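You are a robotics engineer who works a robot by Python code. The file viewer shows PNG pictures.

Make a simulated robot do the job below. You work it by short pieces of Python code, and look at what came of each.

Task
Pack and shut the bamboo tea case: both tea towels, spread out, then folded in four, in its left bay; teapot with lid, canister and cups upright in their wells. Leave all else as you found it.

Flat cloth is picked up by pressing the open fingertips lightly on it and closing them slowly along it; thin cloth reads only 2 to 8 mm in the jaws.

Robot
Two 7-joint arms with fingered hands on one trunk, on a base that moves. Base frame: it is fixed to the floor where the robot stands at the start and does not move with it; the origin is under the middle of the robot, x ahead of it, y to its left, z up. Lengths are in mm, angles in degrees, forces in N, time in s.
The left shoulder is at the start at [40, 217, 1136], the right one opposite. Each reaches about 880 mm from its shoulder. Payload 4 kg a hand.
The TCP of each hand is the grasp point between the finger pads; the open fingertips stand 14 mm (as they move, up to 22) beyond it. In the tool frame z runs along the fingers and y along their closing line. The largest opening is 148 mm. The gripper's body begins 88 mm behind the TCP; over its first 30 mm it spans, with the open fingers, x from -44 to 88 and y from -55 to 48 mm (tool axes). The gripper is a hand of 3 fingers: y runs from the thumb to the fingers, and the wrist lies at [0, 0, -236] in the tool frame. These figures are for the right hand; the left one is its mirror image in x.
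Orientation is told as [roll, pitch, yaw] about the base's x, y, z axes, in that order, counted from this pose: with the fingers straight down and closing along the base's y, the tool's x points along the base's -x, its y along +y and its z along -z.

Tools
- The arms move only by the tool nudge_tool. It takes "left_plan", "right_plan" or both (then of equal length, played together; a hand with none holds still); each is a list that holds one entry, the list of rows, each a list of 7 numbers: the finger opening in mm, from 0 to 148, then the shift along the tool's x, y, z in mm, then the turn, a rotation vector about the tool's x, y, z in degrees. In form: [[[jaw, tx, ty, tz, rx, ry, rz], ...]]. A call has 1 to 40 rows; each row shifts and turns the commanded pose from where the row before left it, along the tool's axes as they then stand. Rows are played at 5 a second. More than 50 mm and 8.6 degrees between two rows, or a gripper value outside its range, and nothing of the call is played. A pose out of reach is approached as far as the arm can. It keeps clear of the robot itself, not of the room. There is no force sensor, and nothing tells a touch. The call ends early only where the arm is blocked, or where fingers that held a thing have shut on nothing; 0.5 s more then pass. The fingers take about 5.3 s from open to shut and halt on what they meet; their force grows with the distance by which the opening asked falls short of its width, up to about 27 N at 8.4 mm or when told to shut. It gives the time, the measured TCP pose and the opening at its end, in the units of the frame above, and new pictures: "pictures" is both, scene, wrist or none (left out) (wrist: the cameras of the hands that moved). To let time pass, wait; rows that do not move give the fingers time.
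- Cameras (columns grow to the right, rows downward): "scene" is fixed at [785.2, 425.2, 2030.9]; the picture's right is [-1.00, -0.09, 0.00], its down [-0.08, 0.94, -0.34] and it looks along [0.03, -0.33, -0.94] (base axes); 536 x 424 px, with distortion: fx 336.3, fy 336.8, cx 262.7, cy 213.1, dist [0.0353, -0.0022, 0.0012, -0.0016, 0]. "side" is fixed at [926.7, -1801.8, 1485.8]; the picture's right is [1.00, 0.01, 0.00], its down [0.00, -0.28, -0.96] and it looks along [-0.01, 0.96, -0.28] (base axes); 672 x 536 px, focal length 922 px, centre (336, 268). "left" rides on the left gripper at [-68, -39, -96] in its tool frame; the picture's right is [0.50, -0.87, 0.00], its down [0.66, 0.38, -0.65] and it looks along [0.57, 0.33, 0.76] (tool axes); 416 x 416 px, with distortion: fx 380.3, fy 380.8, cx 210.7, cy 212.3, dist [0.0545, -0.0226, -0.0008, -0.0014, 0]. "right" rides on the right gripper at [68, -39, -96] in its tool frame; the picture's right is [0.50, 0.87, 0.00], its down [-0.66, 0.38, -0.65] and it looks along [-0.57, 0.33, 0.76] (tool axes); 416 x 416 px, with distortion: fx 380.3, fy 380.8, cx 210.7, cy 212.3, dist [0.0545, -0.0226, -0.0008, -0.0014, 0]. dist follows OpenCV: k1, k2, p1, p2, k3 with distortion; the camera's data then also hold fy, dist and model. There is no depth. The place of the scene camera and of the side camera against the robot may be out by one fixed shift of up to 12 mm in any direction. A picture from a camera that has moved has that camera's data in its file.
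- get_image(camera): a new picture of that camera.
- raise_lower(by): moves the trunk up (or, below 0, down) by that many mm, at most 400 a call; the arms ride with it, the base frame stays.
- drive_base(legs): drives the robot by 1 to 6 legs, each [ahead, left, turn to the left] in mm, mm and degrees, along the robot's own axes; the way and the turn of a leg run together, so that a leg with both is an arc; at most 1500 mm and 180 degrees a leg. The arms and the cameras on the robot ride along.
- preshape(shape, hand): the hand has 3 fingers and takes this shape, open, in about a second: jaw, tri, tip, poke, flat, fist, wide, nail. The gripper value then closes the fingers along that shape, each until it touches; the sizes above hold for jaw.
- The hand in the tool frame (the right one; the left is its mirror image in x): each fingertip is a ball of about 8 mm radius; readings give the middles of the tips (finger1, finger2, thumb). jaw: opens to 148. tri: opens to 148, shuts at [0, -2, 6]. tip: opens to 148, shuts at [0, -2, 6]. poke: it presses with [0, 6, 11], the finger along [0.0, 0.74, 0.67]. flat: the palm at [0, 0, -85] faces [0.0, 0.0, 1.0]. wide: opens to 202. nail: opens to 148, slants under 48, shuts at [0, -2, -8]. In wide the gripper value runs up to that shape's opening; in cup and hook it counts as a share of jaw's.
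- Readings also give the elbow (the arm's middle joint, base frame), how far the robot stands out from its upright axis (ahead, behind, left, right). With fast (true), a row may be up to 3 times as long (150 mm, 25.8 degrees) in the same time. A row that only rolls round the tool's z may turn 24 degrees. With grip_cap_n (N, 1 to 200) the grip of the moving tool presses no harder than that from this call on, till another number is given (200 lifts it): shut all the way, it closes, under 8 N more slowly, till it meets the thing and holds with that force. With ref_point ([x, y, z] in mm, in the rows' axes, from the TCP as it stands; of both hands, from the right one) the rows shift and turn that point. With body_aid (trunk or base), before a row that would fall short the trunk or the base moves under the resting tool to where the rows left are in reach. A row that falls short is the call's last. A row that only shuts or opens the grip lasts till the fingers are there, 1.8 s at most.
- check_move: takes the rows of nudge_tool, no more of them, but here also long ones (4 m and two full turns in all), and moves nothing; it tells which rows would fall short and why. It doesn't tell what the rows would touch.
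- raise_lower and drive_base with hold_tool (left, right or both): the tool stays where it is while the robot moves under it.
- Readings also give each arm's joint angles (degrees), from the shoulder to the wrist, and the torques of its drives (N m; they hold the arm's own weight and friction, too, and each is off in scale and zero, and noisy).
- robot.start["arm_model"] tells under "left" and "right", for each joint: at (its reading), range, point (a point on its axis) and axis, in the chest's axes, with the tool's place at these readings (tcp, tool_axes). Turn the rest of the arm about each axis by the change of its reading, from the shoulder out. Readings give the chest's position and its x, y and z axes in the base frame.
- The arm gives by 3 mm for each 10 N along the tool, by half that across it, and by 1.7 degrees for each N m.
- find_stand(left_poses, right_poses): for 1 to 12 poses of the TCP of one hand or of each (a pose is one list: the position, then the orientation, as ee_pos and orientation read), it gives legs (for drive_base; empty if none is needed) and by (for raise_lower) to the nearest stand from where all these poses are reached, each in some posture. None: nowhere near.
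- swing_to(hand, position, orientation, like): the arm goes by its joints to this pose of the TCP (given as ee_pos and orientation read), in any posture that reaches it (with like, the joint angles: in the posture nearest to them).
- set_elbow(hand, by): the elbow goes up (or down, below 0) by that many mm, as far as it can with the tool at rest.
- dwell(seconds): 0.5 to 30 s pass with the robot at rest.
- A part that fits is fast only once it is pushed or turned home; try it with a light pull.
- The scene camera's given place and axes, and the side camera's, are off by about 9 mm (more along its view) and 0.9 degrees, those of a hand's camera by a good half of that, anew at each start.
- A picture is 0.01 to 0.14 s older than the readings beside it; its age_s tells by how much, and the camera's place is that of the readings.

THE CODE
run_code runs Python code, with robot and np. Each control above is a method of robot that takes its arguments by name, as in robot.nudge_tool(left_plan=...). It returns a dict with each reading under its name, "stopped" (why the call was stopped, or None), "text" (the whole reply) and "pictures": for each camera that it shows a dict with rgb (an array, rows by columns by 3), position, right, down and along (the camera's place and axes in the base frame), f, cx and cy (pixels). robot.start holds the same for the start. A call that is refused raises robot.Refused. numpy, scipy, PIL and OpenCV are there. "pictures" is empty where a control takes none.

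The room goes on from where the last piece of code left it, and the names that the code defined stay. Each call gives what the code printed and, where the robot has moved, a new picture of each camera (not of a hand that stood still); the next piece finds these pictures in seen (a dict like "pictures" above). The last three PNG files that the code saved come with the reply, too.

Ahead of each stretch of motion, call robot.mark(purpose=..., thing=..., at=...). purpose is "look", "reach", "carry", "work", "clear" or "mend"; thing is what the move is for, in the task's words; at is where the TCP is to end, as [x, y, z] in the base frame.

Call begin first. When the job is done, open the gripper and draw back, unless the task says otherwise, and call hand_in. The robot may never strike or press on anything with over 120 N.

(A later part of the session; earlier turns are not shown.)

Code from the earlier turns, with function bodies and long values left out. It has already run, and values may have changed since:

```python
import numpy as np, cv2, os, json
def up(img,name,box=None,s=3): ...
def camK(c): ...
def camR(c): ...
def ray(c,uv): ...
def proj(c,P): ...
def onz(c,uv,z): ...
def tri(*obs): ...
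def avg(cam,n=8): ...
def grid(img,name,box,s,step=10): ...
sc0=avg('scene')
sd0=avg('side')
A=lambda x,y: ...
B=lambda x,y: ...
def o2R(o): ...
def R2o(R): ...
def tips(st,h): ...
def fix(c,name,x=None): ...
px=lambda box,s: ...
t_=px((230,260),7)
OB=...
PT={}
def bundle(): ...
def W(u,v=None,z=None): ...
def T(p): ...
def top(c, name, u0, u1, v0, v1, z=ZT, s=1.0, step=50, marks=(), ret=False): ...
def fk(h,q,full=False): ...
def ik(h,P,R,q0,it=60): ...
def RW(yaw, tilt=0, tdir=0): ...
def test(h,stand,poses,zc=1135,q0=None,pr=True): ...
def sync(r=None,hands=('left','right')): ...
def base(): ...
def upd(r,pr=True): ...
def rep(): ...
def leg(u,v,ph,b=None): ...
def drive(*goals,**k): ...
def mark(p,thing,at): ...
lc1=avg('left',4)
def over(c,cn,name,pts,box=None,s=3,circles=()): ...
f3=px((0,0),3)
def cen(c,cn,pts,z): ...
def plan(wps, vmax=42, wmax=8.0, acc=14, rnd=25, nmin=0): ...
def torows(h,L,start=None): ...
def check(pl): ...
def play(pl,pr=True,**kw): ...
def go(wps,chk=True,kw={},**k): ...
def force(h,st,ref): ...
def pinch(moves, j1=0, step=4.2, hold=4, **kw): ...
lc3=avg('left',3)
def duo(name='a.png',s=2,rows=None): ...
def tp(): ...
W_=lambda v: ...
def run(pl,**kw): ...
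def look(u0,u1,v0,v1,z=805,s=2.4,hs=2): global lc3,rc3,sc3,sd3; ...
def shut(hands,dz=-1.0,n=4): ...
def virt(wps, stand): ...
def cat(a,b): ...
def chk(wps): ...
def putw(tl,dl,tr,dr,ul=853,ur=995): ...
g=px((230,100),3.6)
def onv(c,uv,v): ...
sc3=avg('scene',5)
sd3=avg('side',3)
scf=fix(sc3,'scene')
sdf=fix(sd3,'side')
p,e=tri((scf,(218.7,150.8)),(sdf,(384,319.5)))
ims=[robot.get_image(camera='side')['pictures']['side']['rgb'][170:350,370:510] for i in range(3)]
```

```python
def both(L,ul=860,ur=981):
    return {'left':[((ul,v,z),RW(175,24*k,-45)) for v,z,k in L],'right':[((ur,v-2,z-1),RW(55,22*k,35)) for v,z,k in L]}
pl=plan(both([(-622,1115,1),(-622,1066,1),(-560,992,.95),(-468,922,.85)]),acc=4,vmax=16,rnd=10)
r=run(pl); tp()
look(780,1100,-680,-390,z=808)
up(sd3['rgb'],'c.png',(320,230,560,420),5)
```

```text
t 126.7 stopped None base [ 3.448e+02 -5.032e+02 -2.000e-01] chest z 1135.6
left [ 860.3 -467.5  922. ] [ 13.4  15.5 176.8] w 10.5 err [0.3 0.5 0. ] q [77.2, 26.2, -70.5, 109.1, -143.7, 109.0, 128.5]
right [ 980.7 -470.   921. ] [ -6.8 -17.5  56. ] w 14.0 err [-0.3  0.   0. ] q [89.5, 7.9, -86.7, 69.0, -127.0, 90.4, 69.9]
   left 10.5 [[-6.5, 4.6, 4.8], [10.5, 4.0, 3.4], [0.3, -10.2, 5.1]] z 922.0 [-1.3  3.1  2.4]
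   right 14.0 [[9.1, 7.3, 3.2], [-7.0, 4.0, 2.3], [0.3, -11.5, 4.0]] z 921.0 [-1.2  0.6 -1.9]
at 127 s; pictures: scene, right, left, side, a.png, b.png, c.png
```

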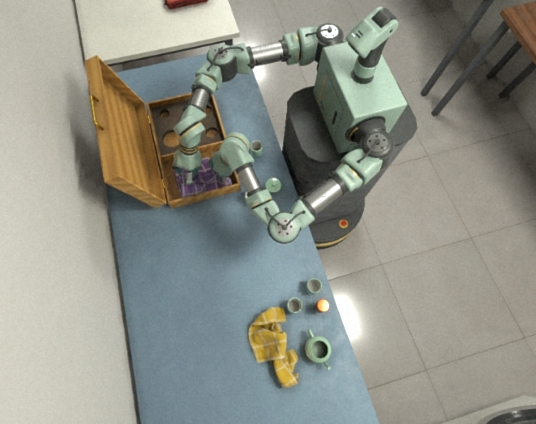

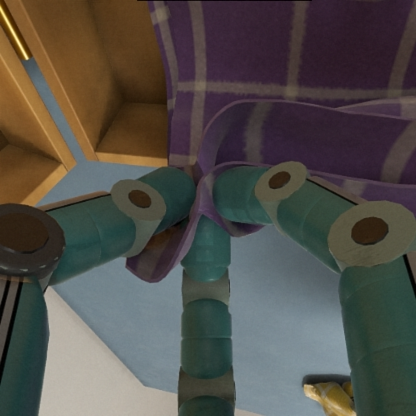

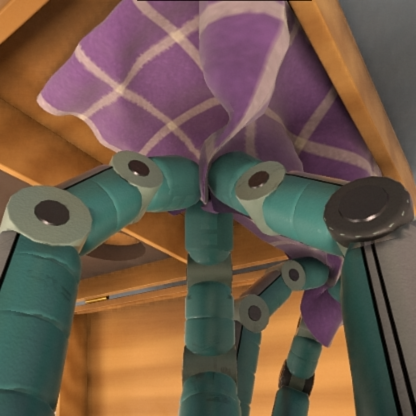

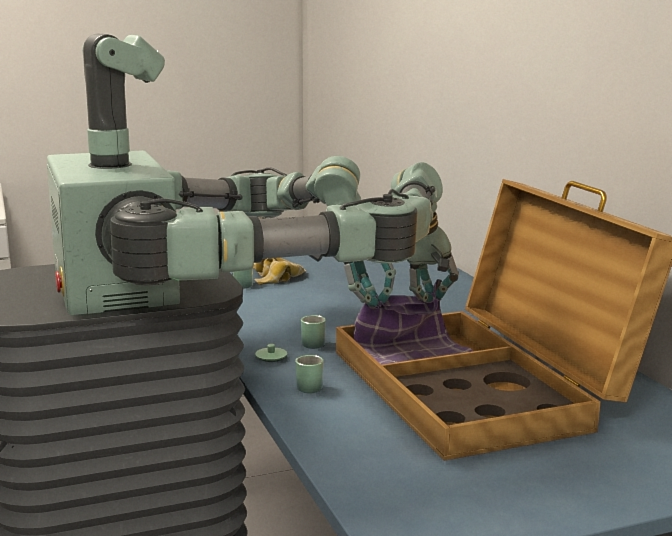

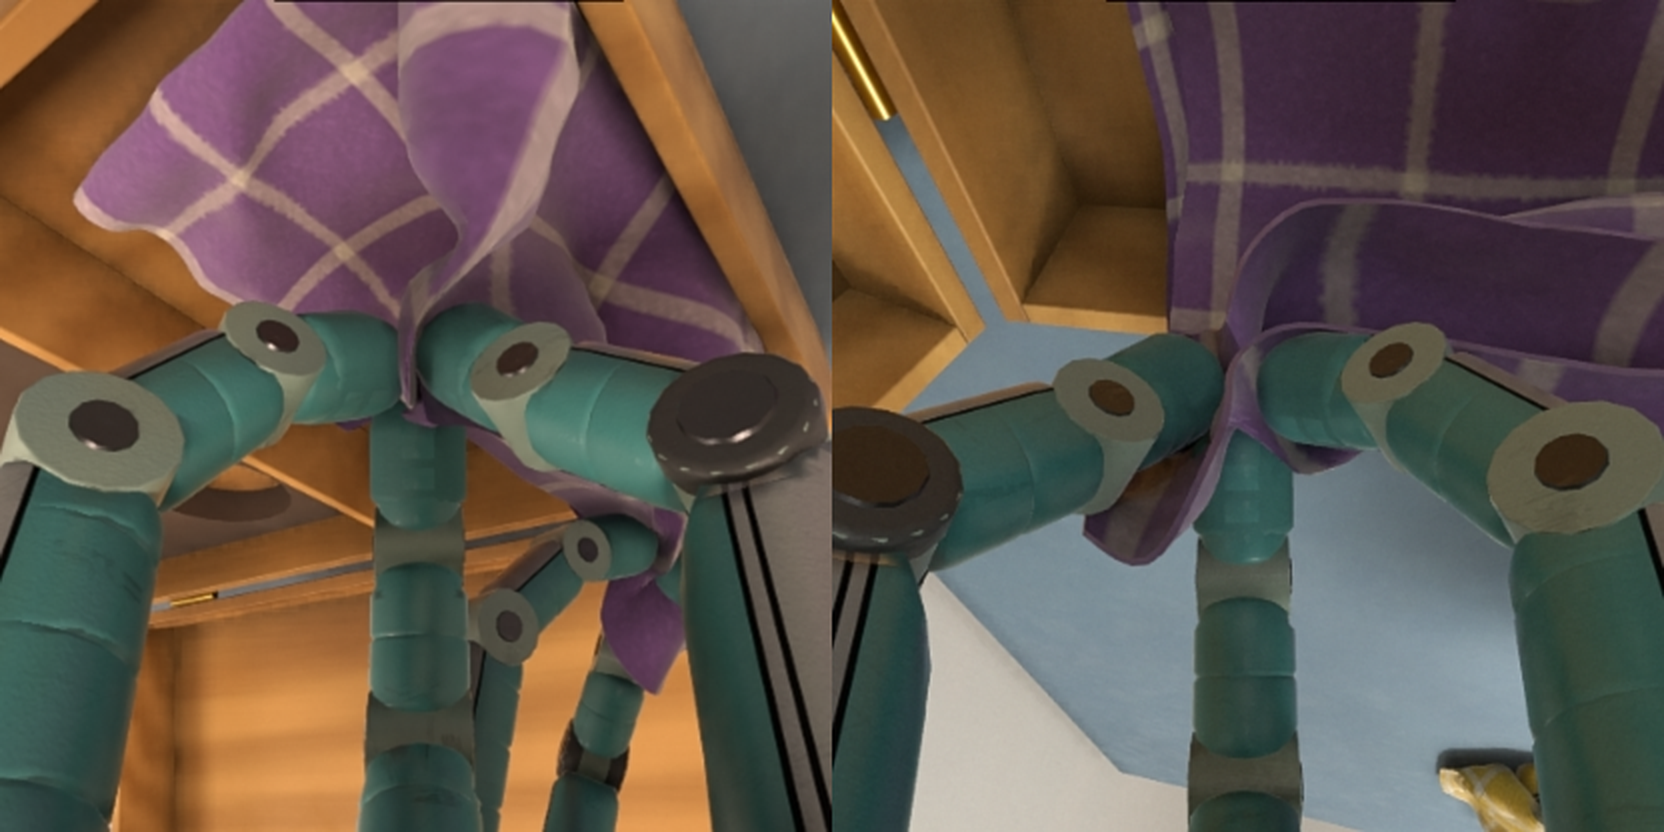

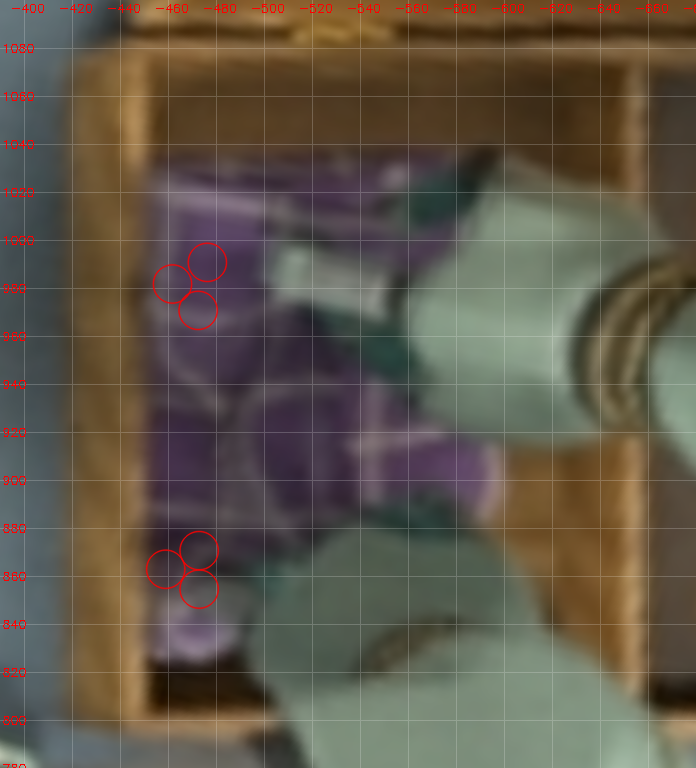

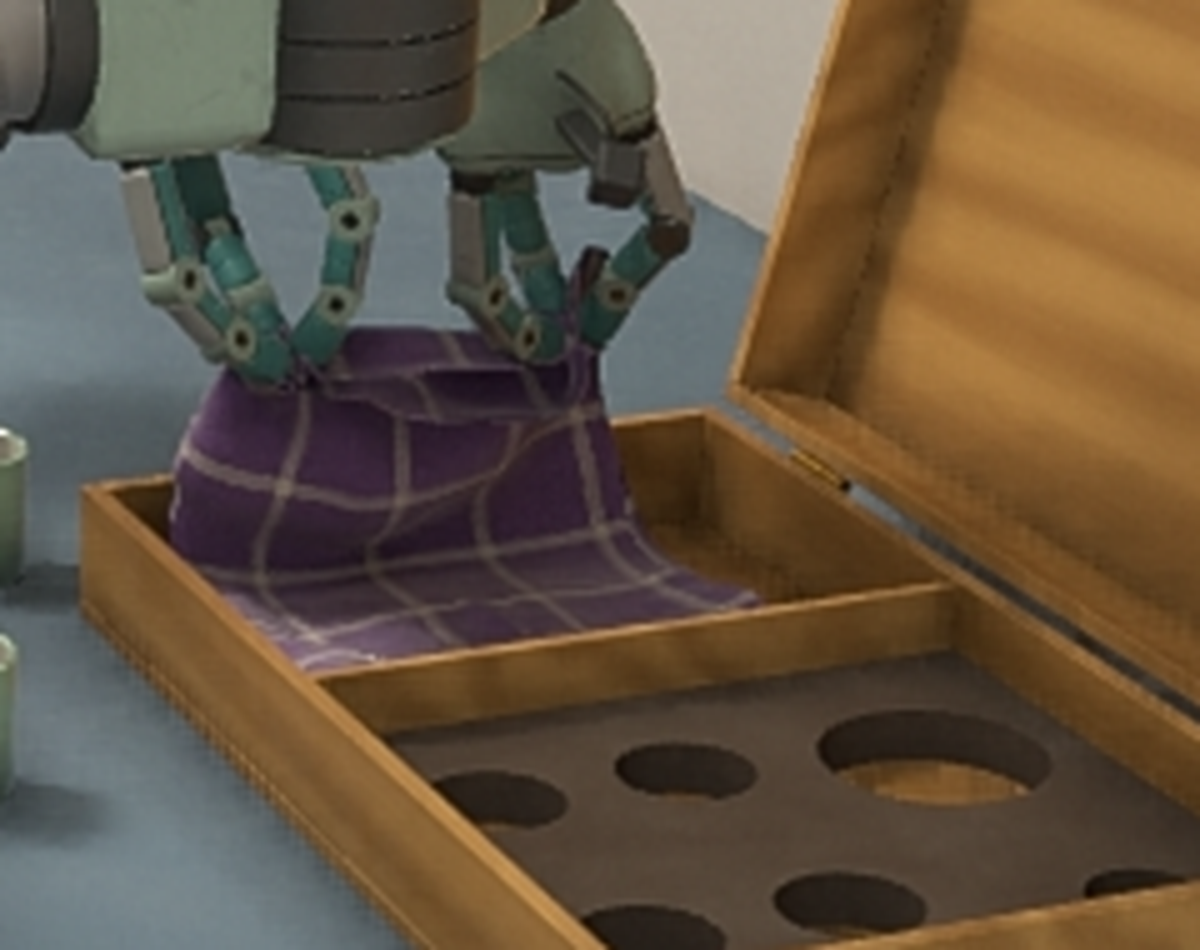

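```python
def handpts(h,P,R,jaw):
    rt=(max(jaw,8)+16)/2; m=1 if h=='right' else -1; out=[]
    rk=min(41+(rt-12)*.5,69); rd=min(26+(rt-12)*.76,79)
    for az in(30,150,270):
        e=np.array([np.cos(np.radians(az)),np.sin(np.radians(az)),0])
        J=[e*35+[0,0,-86],e*rk+[0,0,-41],e*rd+[0,0,-12],e*rt+[0,0,6]]
        for a,b,ra,rb in zip(J[:-1],J[1:],(9.5,10,9),(10,9,8)):
            for t in np.linspace(0,1,6): out.append(np.r_[a+(b-a)*t,ra+(rb-ra)*t])
        out.append(np.r_[e*28+[0,0,-102],22])
    out+=[[0,0,-125,42],[0,0,-175,35],[0,0,-236,58],[m*74,-43,-104,20],[m*55,-32,-108,12]]
    out=np.array(out,float); out[:,:3]=out[:,:3]@R.T+P; return out
HINGE=np.array([1078.5,853.3]); LIDA=107.
def boxd(p,lo,hi):
    d=np.maximum(np.array(lo)-p,p-np.array(hi)); return np.linalg.norm(np.maximum(d,0),axis=1)+np.minimum(d.max(1),0)
WALLS={'front':((798,-891,800),(806,-421,853.5)),'back':((1066,-891,800),(1074,-421,853.5)),'leftw':((798,-430,800),(1074,-421,853.5)),'rightw':((798,-891,800),(1074,-883,853.5)),'div':((798,-631,800),(1074,-622,853.5)),'foam':((798,-891,800),(1074,-625,826.6))}
CYL={k:(T(PT[k])[0],T(PT[k])[1],r,z) for k,r,z in(('cupA',24.5,854),('cupB',24.5,854),('cupC',24.5,854),('cupD',24.5,854),('can',20,875),('pot',42,862),('knob',33,825))}
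def lidloc(p,a=None):
    a=np.radians(LIDA if a is None else a); d=p[:,[0,2]]-HINGE
    return np.c_[d@np.array([-np.cos(a),np.sin(a)]),p[:,1],d@np.array([np.sin(a),np.cos(a)])]
def clear(pl,skip=(),lim=15):
    res={}
    for h,L in pl.items():
        for i,(P,R,j) in enumerate(L):
            q=handpts(h,P,R,j); p=q[:,:3]; D={k:boxd(p,*b) for k,b in WALLS.items()}
            D['table']=p[:,2]-800.5
            for k,(u,v,r,z) in CYL.items():
                a=np.hypot(p[:,0]-u,p[:,1]-v)-r; b=p[:,2]-z; D[k]=np.hypot(np.maximum(a,0),np.maximum(b,0))+np.minimum(np.maximum(a,b),0)
            l=lidloc(p)
            D['lid']=np.min([boxd(l,*b) for b in(((4,-891,48),(281,-421,56)),((4,-430,0),(281,-421,56)),((4,-891,0),(281,-883,56)),((273,-891,0),(281,-421,56)),((4,-891,0),(12,-421,56)),((281,-710,20),(325,-600,36)))],0)
            for k,d in D.items():
                if k in skip: continue
                m=(d-q[:,3]).min()
                if m<lim and m<res.get((h,k),(1e9,))[0]: res[(h,k)]=(round(float(m),1),i)
    return res
top(fix(lc3,'left'),'a.png',780,1100,-680,-390,z=808,s=2.4,step=20)
pl=plan({'left':[((863,-520,885),RW(182,20,-48)),((865,-570,838),RW(186,19,-52))],'right':[((984,-522,884),RW(55,18,35)),((986,-572,837),RW(55,17,33))]},acc=4,vmax=14,rnd=15)
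print(clear(pl),check(pl))
```

```text
{} every row is in reach
left fingertips at the last pose, as now bent (base frame): [[1012.0, -215.0, 835.0], [1026.0, -206.0, 837.0], [1012.0, -199.0, 831.0]]
right fingertips at the last pose, as now bent (base frame): [[1120.0, -171.0, 830.0], [1126.0, -156.0, 836.0], [1139.0, -166.0, 835.0]]
at 127 s; pictures: scene, side, a.png
```

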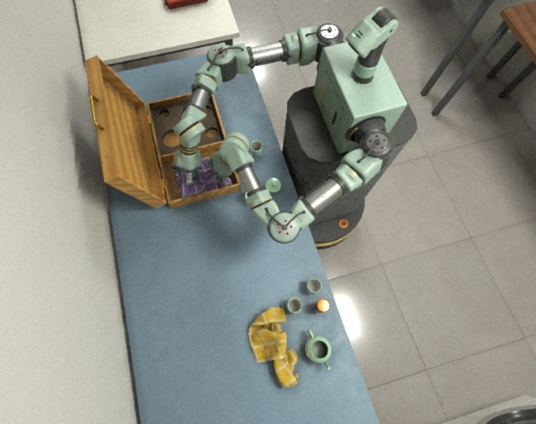

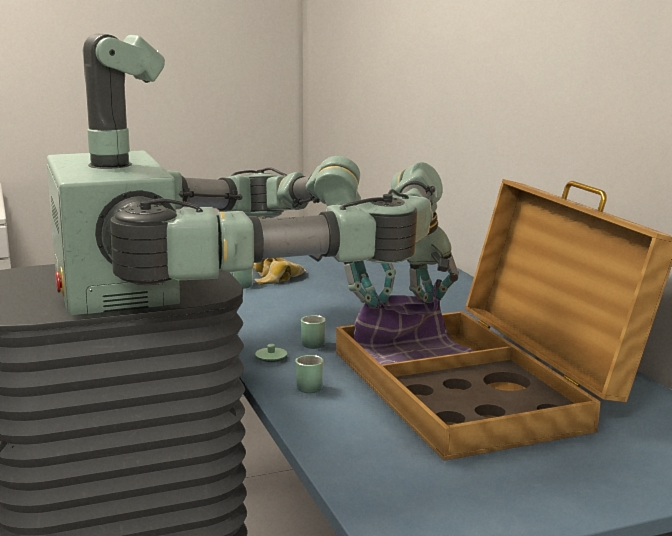

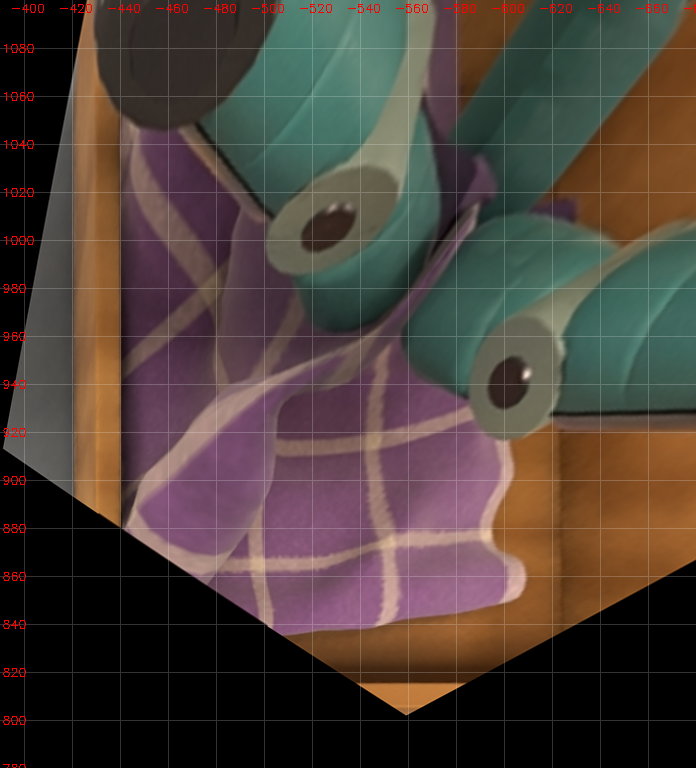

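```python
pl=plan({'left':[((864,-522,884),RW(182,20,-48)),((867,-572,833),RW(186,19,-52))],'right':[((985,-524,883),RW(55,18,35)),((988,-574,832),RW(55,17,33))]},acc=4,vmax=14,rnd=15)
print(clear(pl))
mark('work','purple tea towel',(867,-572,833))
r=run(pl); tp()
look(780,1100,-680,-390,z=815)
up(sd3['rgb'],'c.png',(320,260,560,420),5)
```

```text
{('right', 'table'): (14.3, 12)}
t 129.7 stopped None base [ 3.448e+02 -5.032e+02 -2.000e-01] chest z 1135.1
left [ 866.9 -572.8  833. ] [  16.2    9.9 -172.8] w 10.5 err [-0.1 -0.8 -0. ] q [69.1, 10.5, -74.8, 93.1, -150.4, 101.9, 141.7]
right [ 987.7 -575.7  832. ] [ -6.5 -15.8  55.9] w 14.0 err [-0.3 -1.7  0. ] q [81.2, 19.8, -88.3, 73.0, -127.8, 83.3, 65.2]
   left 10.5 [[-6.5, 4.6, 4.8], [10.5, 4.0, 3.4], [0.3, -10.2, 5.1]] z 833.0 [1.2 4.6 2.2]
   right 14.0 [[9.1, 7.3, 3.2], [-7.0, 4.0, 2.3], [0.3, -11.5, 4.0]] z 832.0 [-1.5  0.  -0.8]
at 130 s; pictures: scene, right, left, side, a.png, b.png, c.png
```

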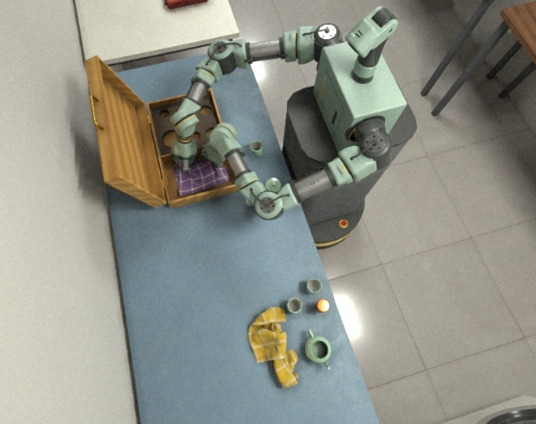

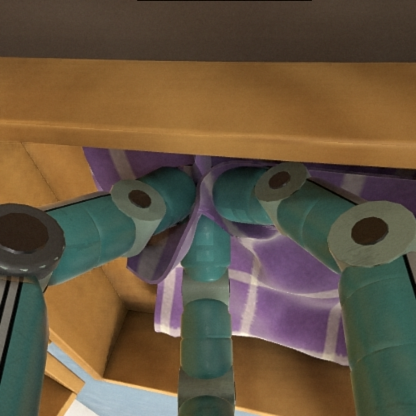

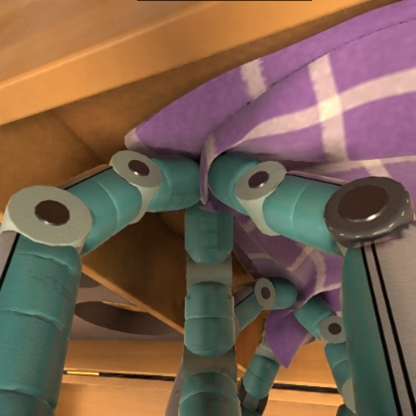

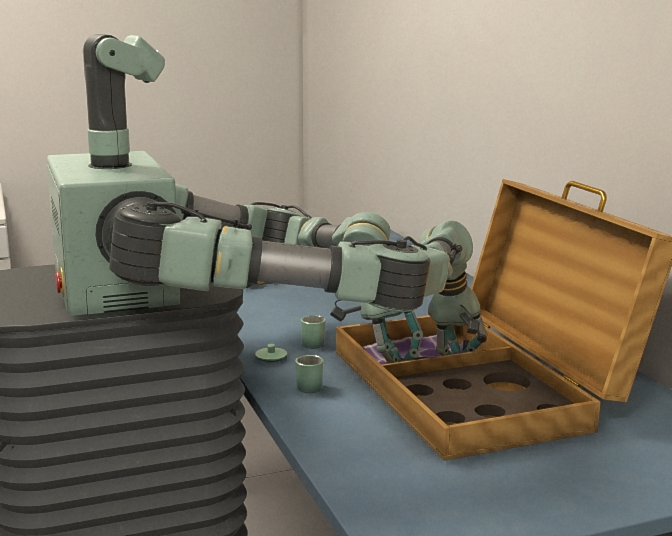

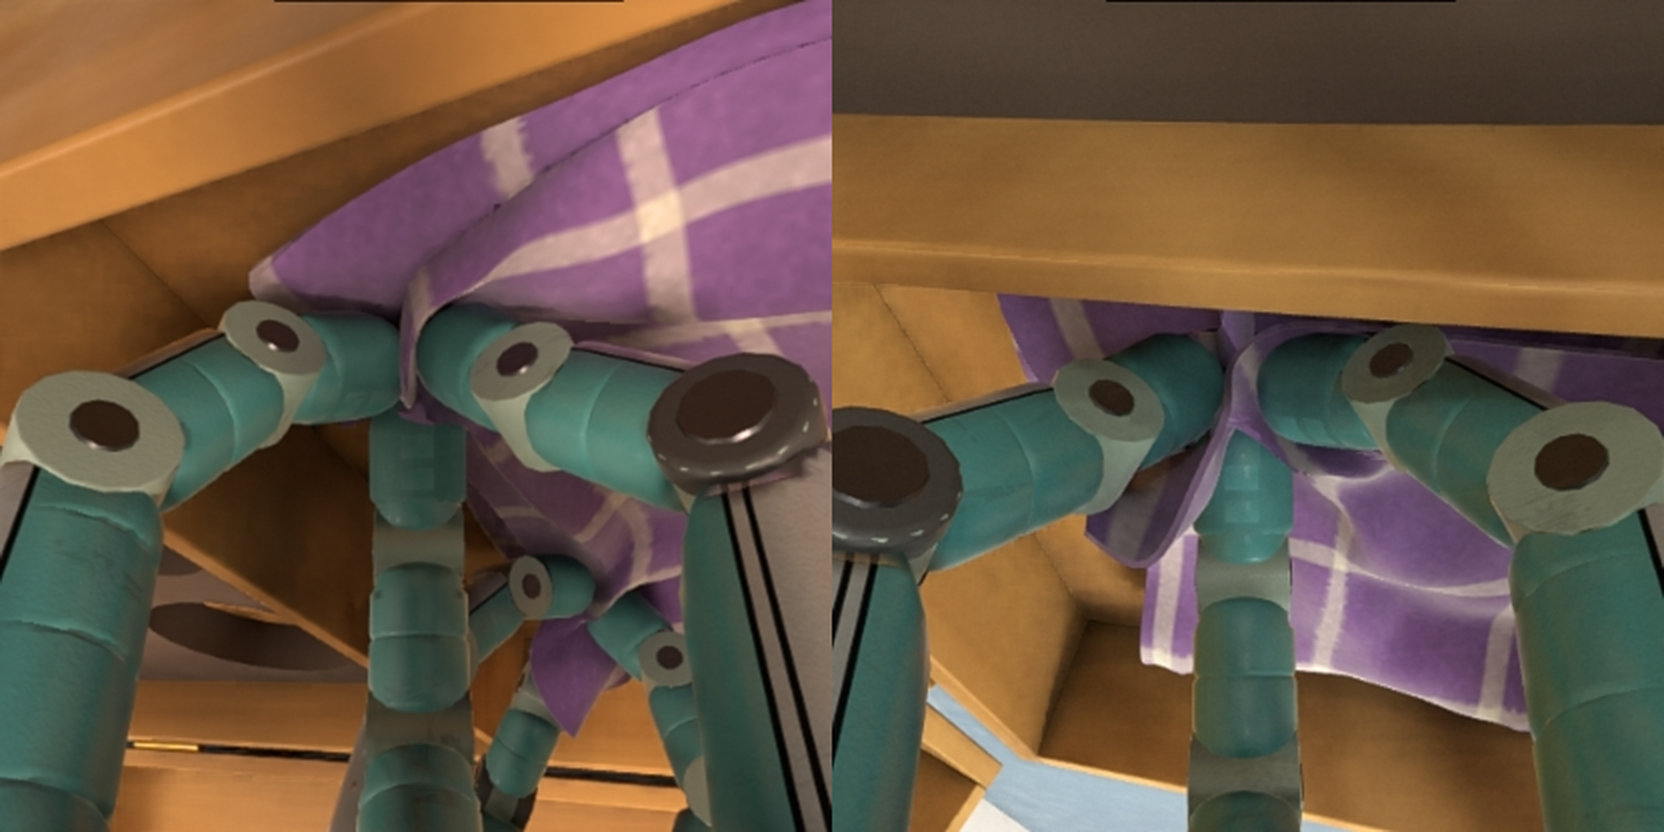

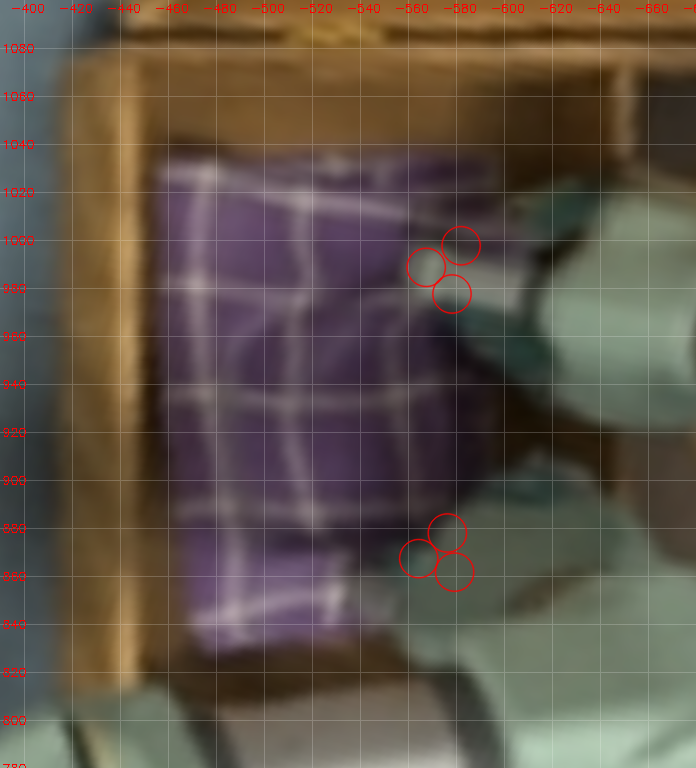

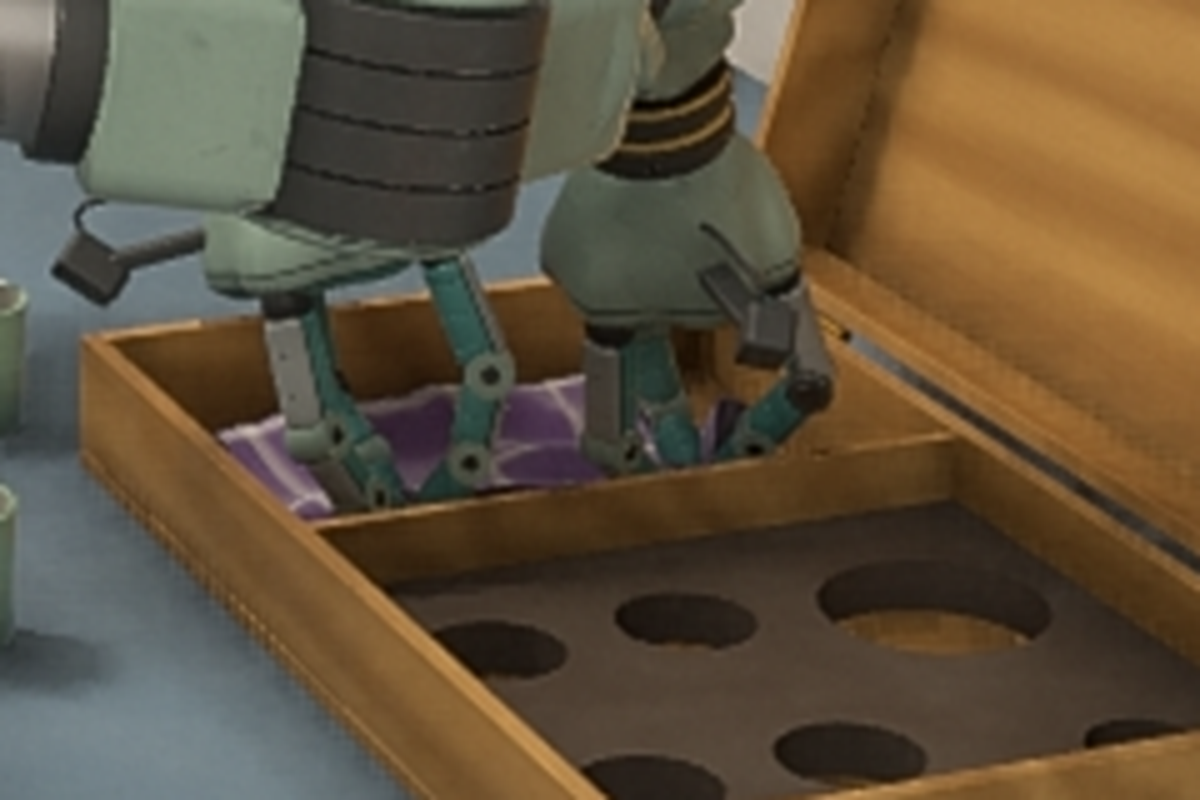

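```python
mark('clear','purple tea towel',(850,-113,965))
pl=plan({'left':[((866,-574,833),RW(186,19,-52),24),((865,-575,840),RW(186,19,-52),46),((850,-550,900),RW(180,18,-50),56),((840,-400,965),RW(155,8,-45),70),((850,-113,965),RW(120),80)],
         'right':[((994,-576,832),RW(55,17,33),24),((998,-577,840),RW(55,17,33),46),((985,-580,900),RW(55,16,33),56),((920,-560,965),RW(58,8,33),70),((830,-443,965),RW(60),80)]},vmax=40,rnd=12)
print(clear(pl,lim=10))
r=run(pl,pr=False)
mark('reach','yellow tea towel',(830,0,965))
r=drive((345,-60,0))
look(720,980,0,340,z=820,s=3)
top(fix(sc3,'scene'),'c.png',780,1100,-680,-390,z=818,s=2.6,step=20);
```

```text
{}
t 139.2 stopped None base [349.  -57.   -0.4] chest z 1135.1
left [853.5 331.2 964.6] [ -0.2   0.  119.7] w 78.4 err [0. 0. 0.] q [102.3, 59.3, -95.7, 92.5, -122.4, 115.7, 24.8]
right [831.9   2.2 965.3] [ 0.  0. 60.] w 78.8 err [0. 0. 0.] q [99.1, 3.5, -90.4, 83.7, -117.2, 110.9, 73.9]
at 139 s; pictures: scene, right, left, side, a.png, b.png, c.png
```

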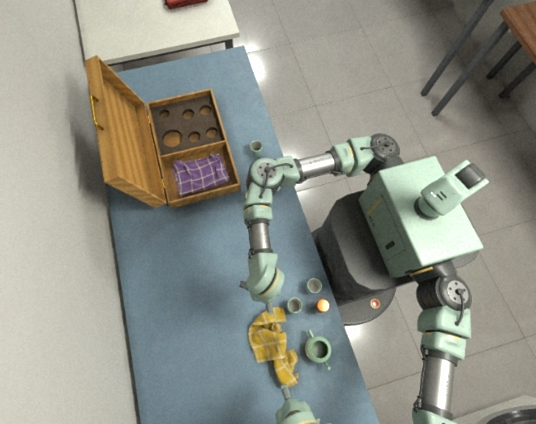

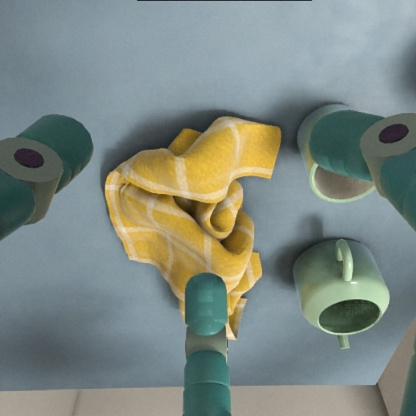

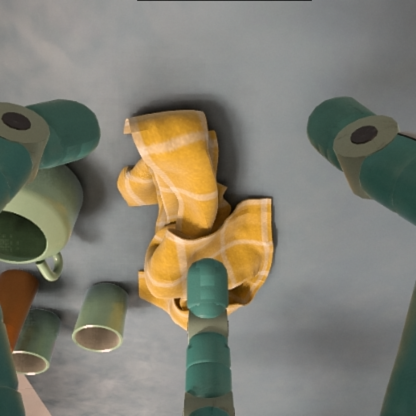

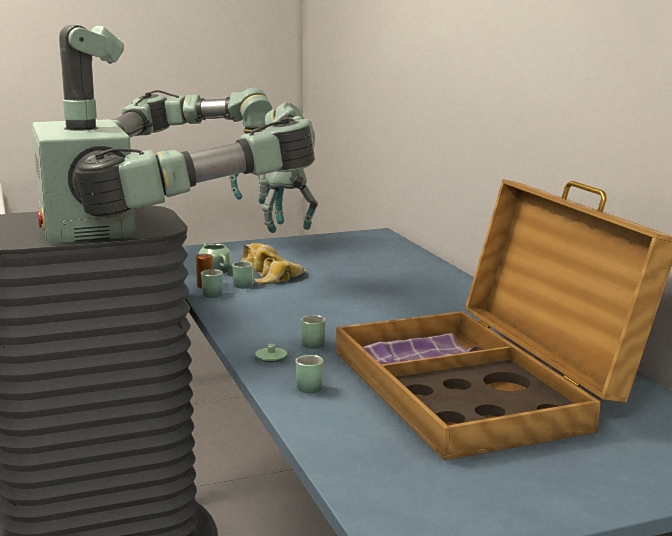

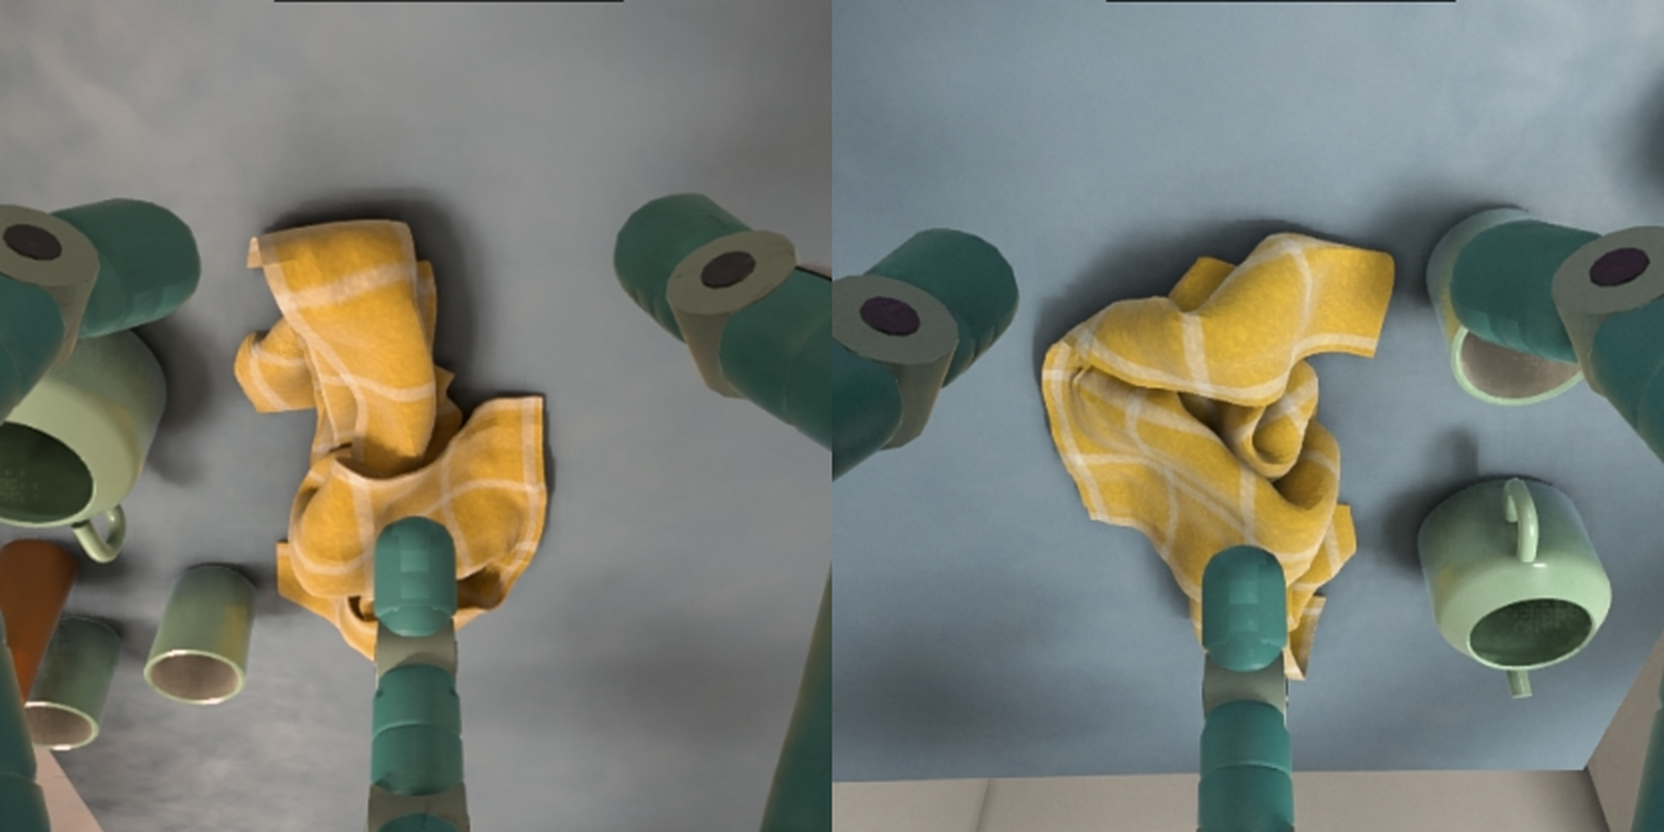

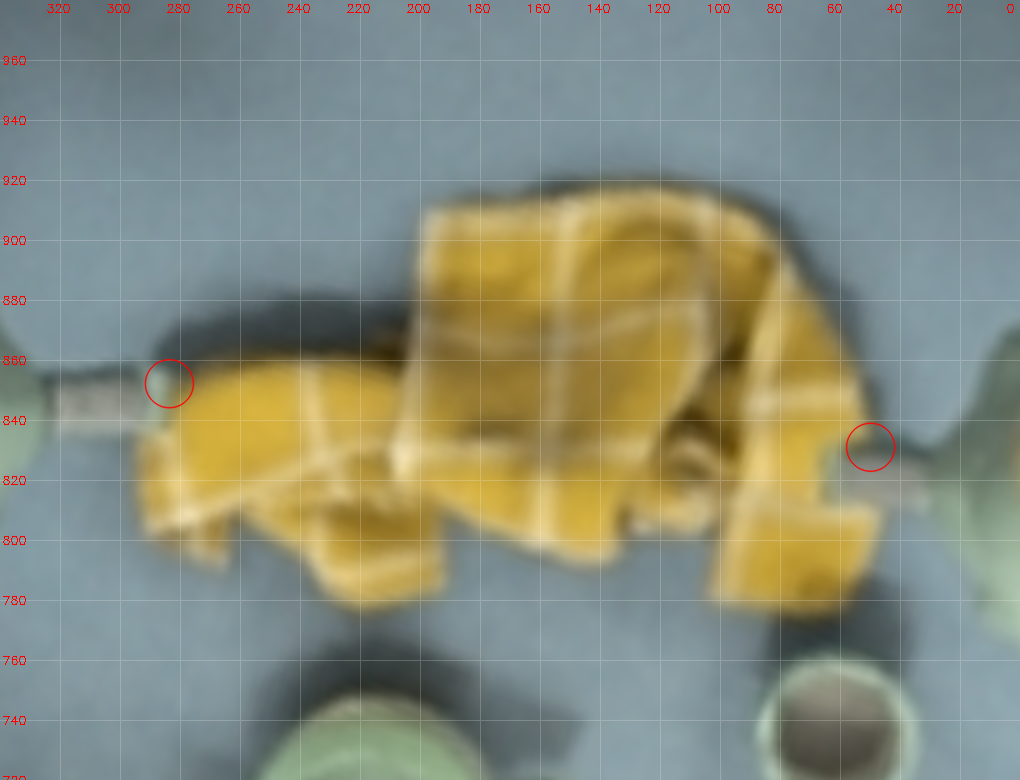

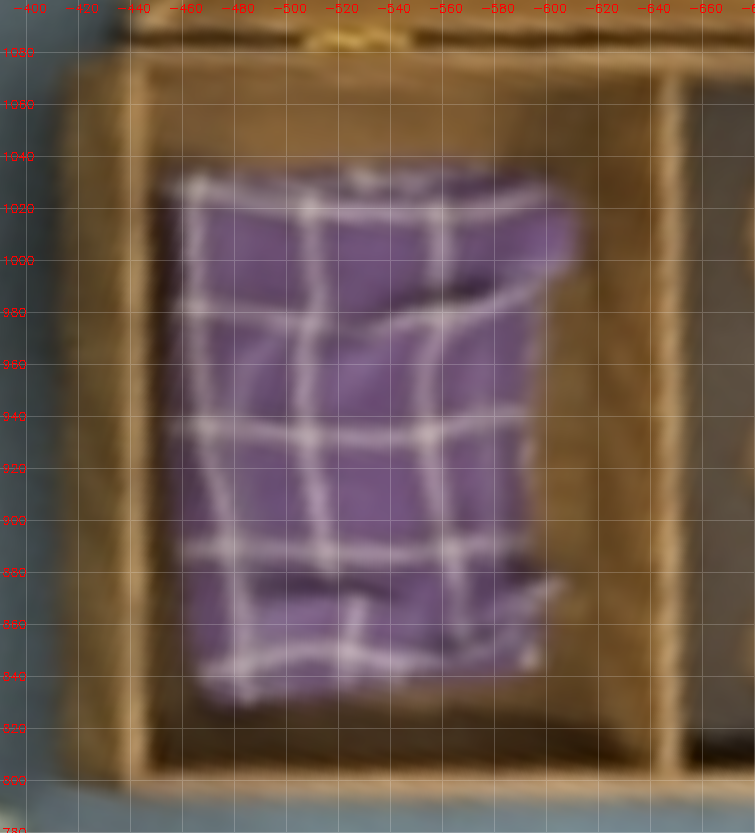

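```python
lc4=avg('left',4); rc4=avg('right',4); sd4=avg('side',6); sc4=avg('scene',6)
grid(rc4['rgb'],'a.png',(90,100,310,345),5,20); grid(lc4['rgb'],'b.png',(100,90,290,340),5,20); grid(sd4['rgb'],'c.png',(225,232,320,295),12,10)
```

```text
at 139 s; pictures: a.png, b.png, c.png
```

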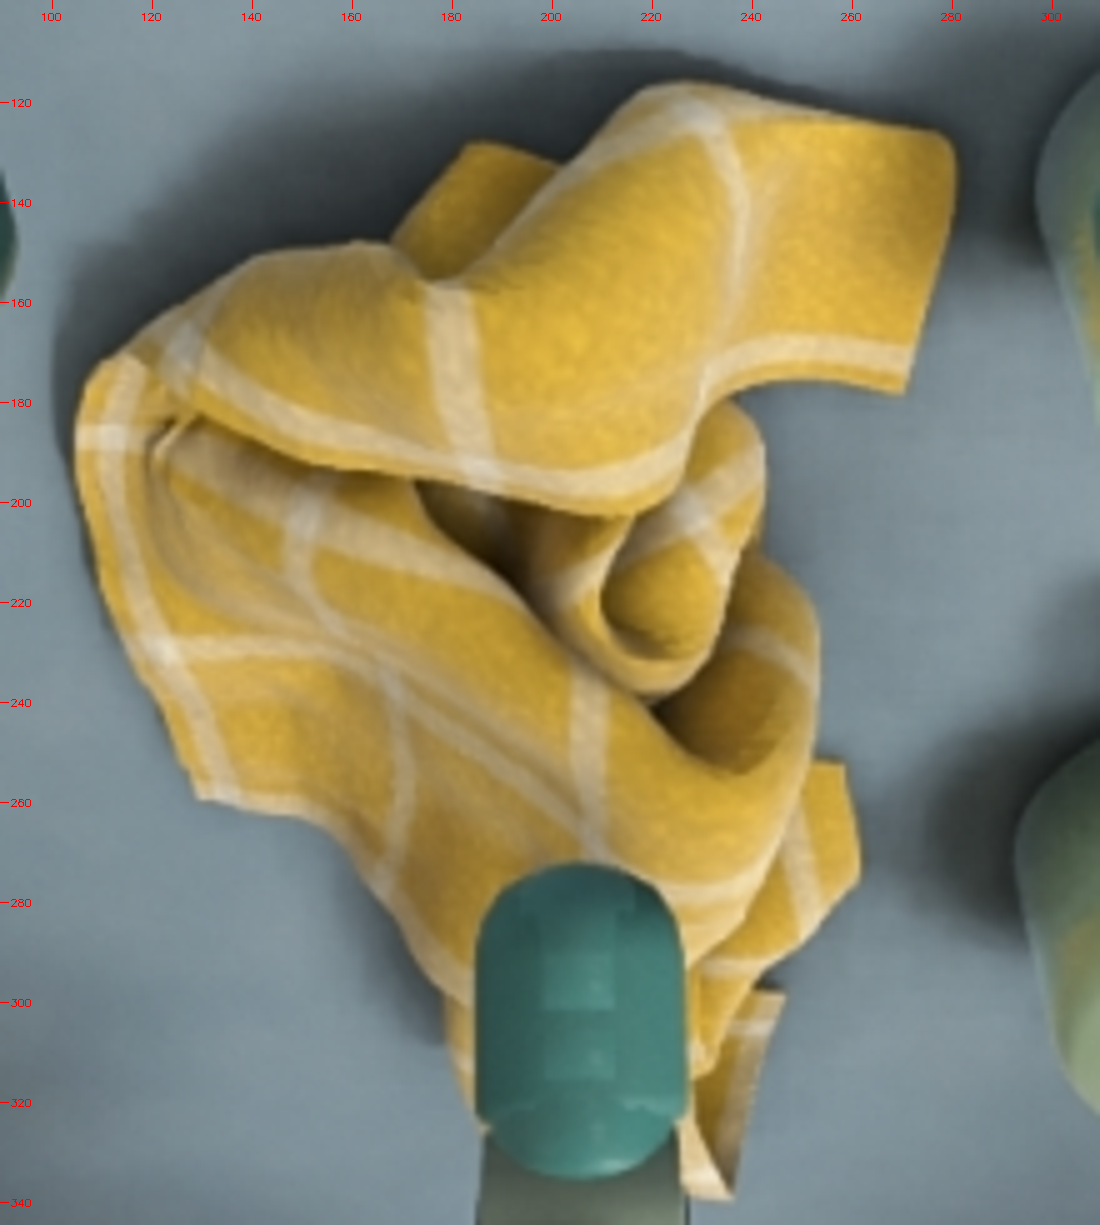

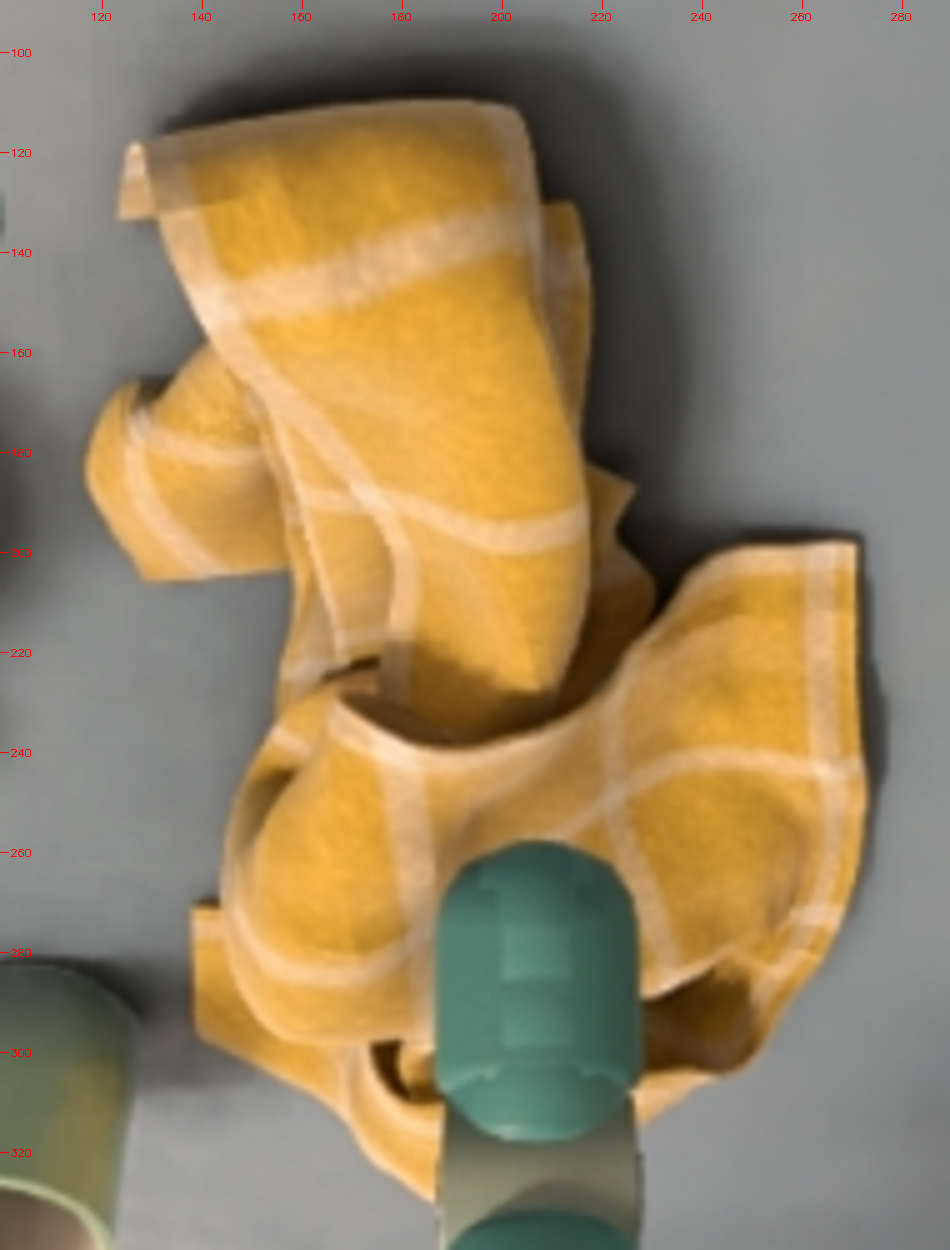

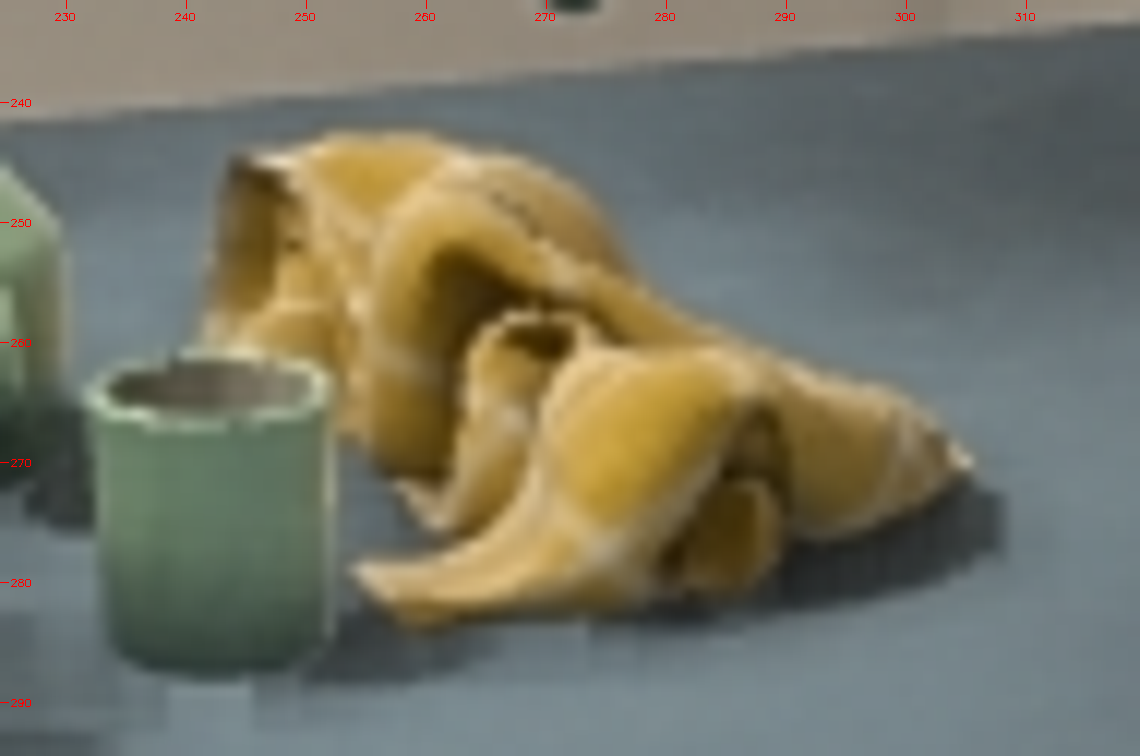

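```python
ra=px((90,100),5); la=px((100,90),5); sa=px((225,232),12)
OB['y1']=[('left',lc1,f3(710,160)),('right',rc4,ra(905,393)),('left',lc4,la(193,904)),('scene',sc0,t_(391,434),.7)]
OB['y3']+=[('right',rc4,ra(844,764)),('left',lc4,la(142,579))]
OB['y4']+=[('right',rc4,ra(785,993)),('left',lc4,la(119,218))]
OB['P1']=[('right',rc4,ra(197,798)),('left',lc4,la(857,541))]
OB['P1a']=[('right',rc4,ra(165,655),1),('left',lc4,la(825,770),1)]
OB['P1b']=[('right',rc4,ra(112,437),1),('left',lc4,la(815,915),1)]
bundle()
rf,lf,l1f,sdf,scf=fix(rc4,'right'),fix(lc4,'left'),fix(lc1,'left'),fix(sd4,'side'),fix(sc4,'scene')
for n in('y1','y3','y4','P1','P1a','P1b','cupD','pot'): print(n,T(PT[n]).round(1))
for n,o in {'Rkink':[(rf,ra(952,140)),(lf,la(195,1030)),(l1f,f3(875,75))],'P1 50,50':[(rf,ra(388,665)),(lf,la(612,790))],'L50':[(rf,ra(382,895)),(lf,la(615,680))],'y 50,50':[(rf,ra(700,118)),(sdf,sa(595,548))],'y 250':[(rf,ra(708,392)),(sdf,sa(520,520))],'Lkink':[(rf,ra(320,810)),(lf,la(715,562))]}.items():
    p,e=tri(*o); print(n,T(p).round(1),e)
top(rf,'a.png',740,950,20,230,z=806,s=4,step=20);
```

```text
cost 25.370387124115545 218 2.108668819625255
scene [12.84 16.23 -6.38 -0.27 -0.48  0.26]
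side [-2.3   1.2   4.52  0.11  0.49  0.5 ]
left [ 2.3  -0.27 -6.44  0.2  -0.1  -0.74]
right [ 2.49 -4.68 -1.98  0.04 -0.05 -0.95]
y1 [778.4 104.9 801.5]
y3 [781.9 194.7 801.9]
y4 [789.9 267.6 802.9]
P1 [909.8 200.9 802.1]
P1a [906.9 152.8 811.7]
P1b [908.7 106.7 808.5]
cupD [738.5  64.3 853.8]
pot [705.9 215.7 861.4]
Rkink [774.2  59.8 799.5] [array([ 1.3, -0.3]), array([ 1.1, -0. ]), array([-0.4,  0.8])]
P1 50,50 [866.6 152.4 815.7] [array([ 0.7, -0. ]), array([0.6, 0.1])]
L50 [868.1 195.5 831.8] [array([ 2.8, -0.2]), array([3. , 0.3])]
y 50,50 [813.9  46.9 816.6] [array([0.6, 0.3]), array([0.2, 0. ])]
y 250 [812.3  99.3 808. ] [array([-1. , -0.5]), array([-0.3, -0.1])]
Lkink [884.7 200.2 806.5] [array([ 0.6, -0.1]), array([0.6, 0.1])]
at 139 s; pictures: a.png
```

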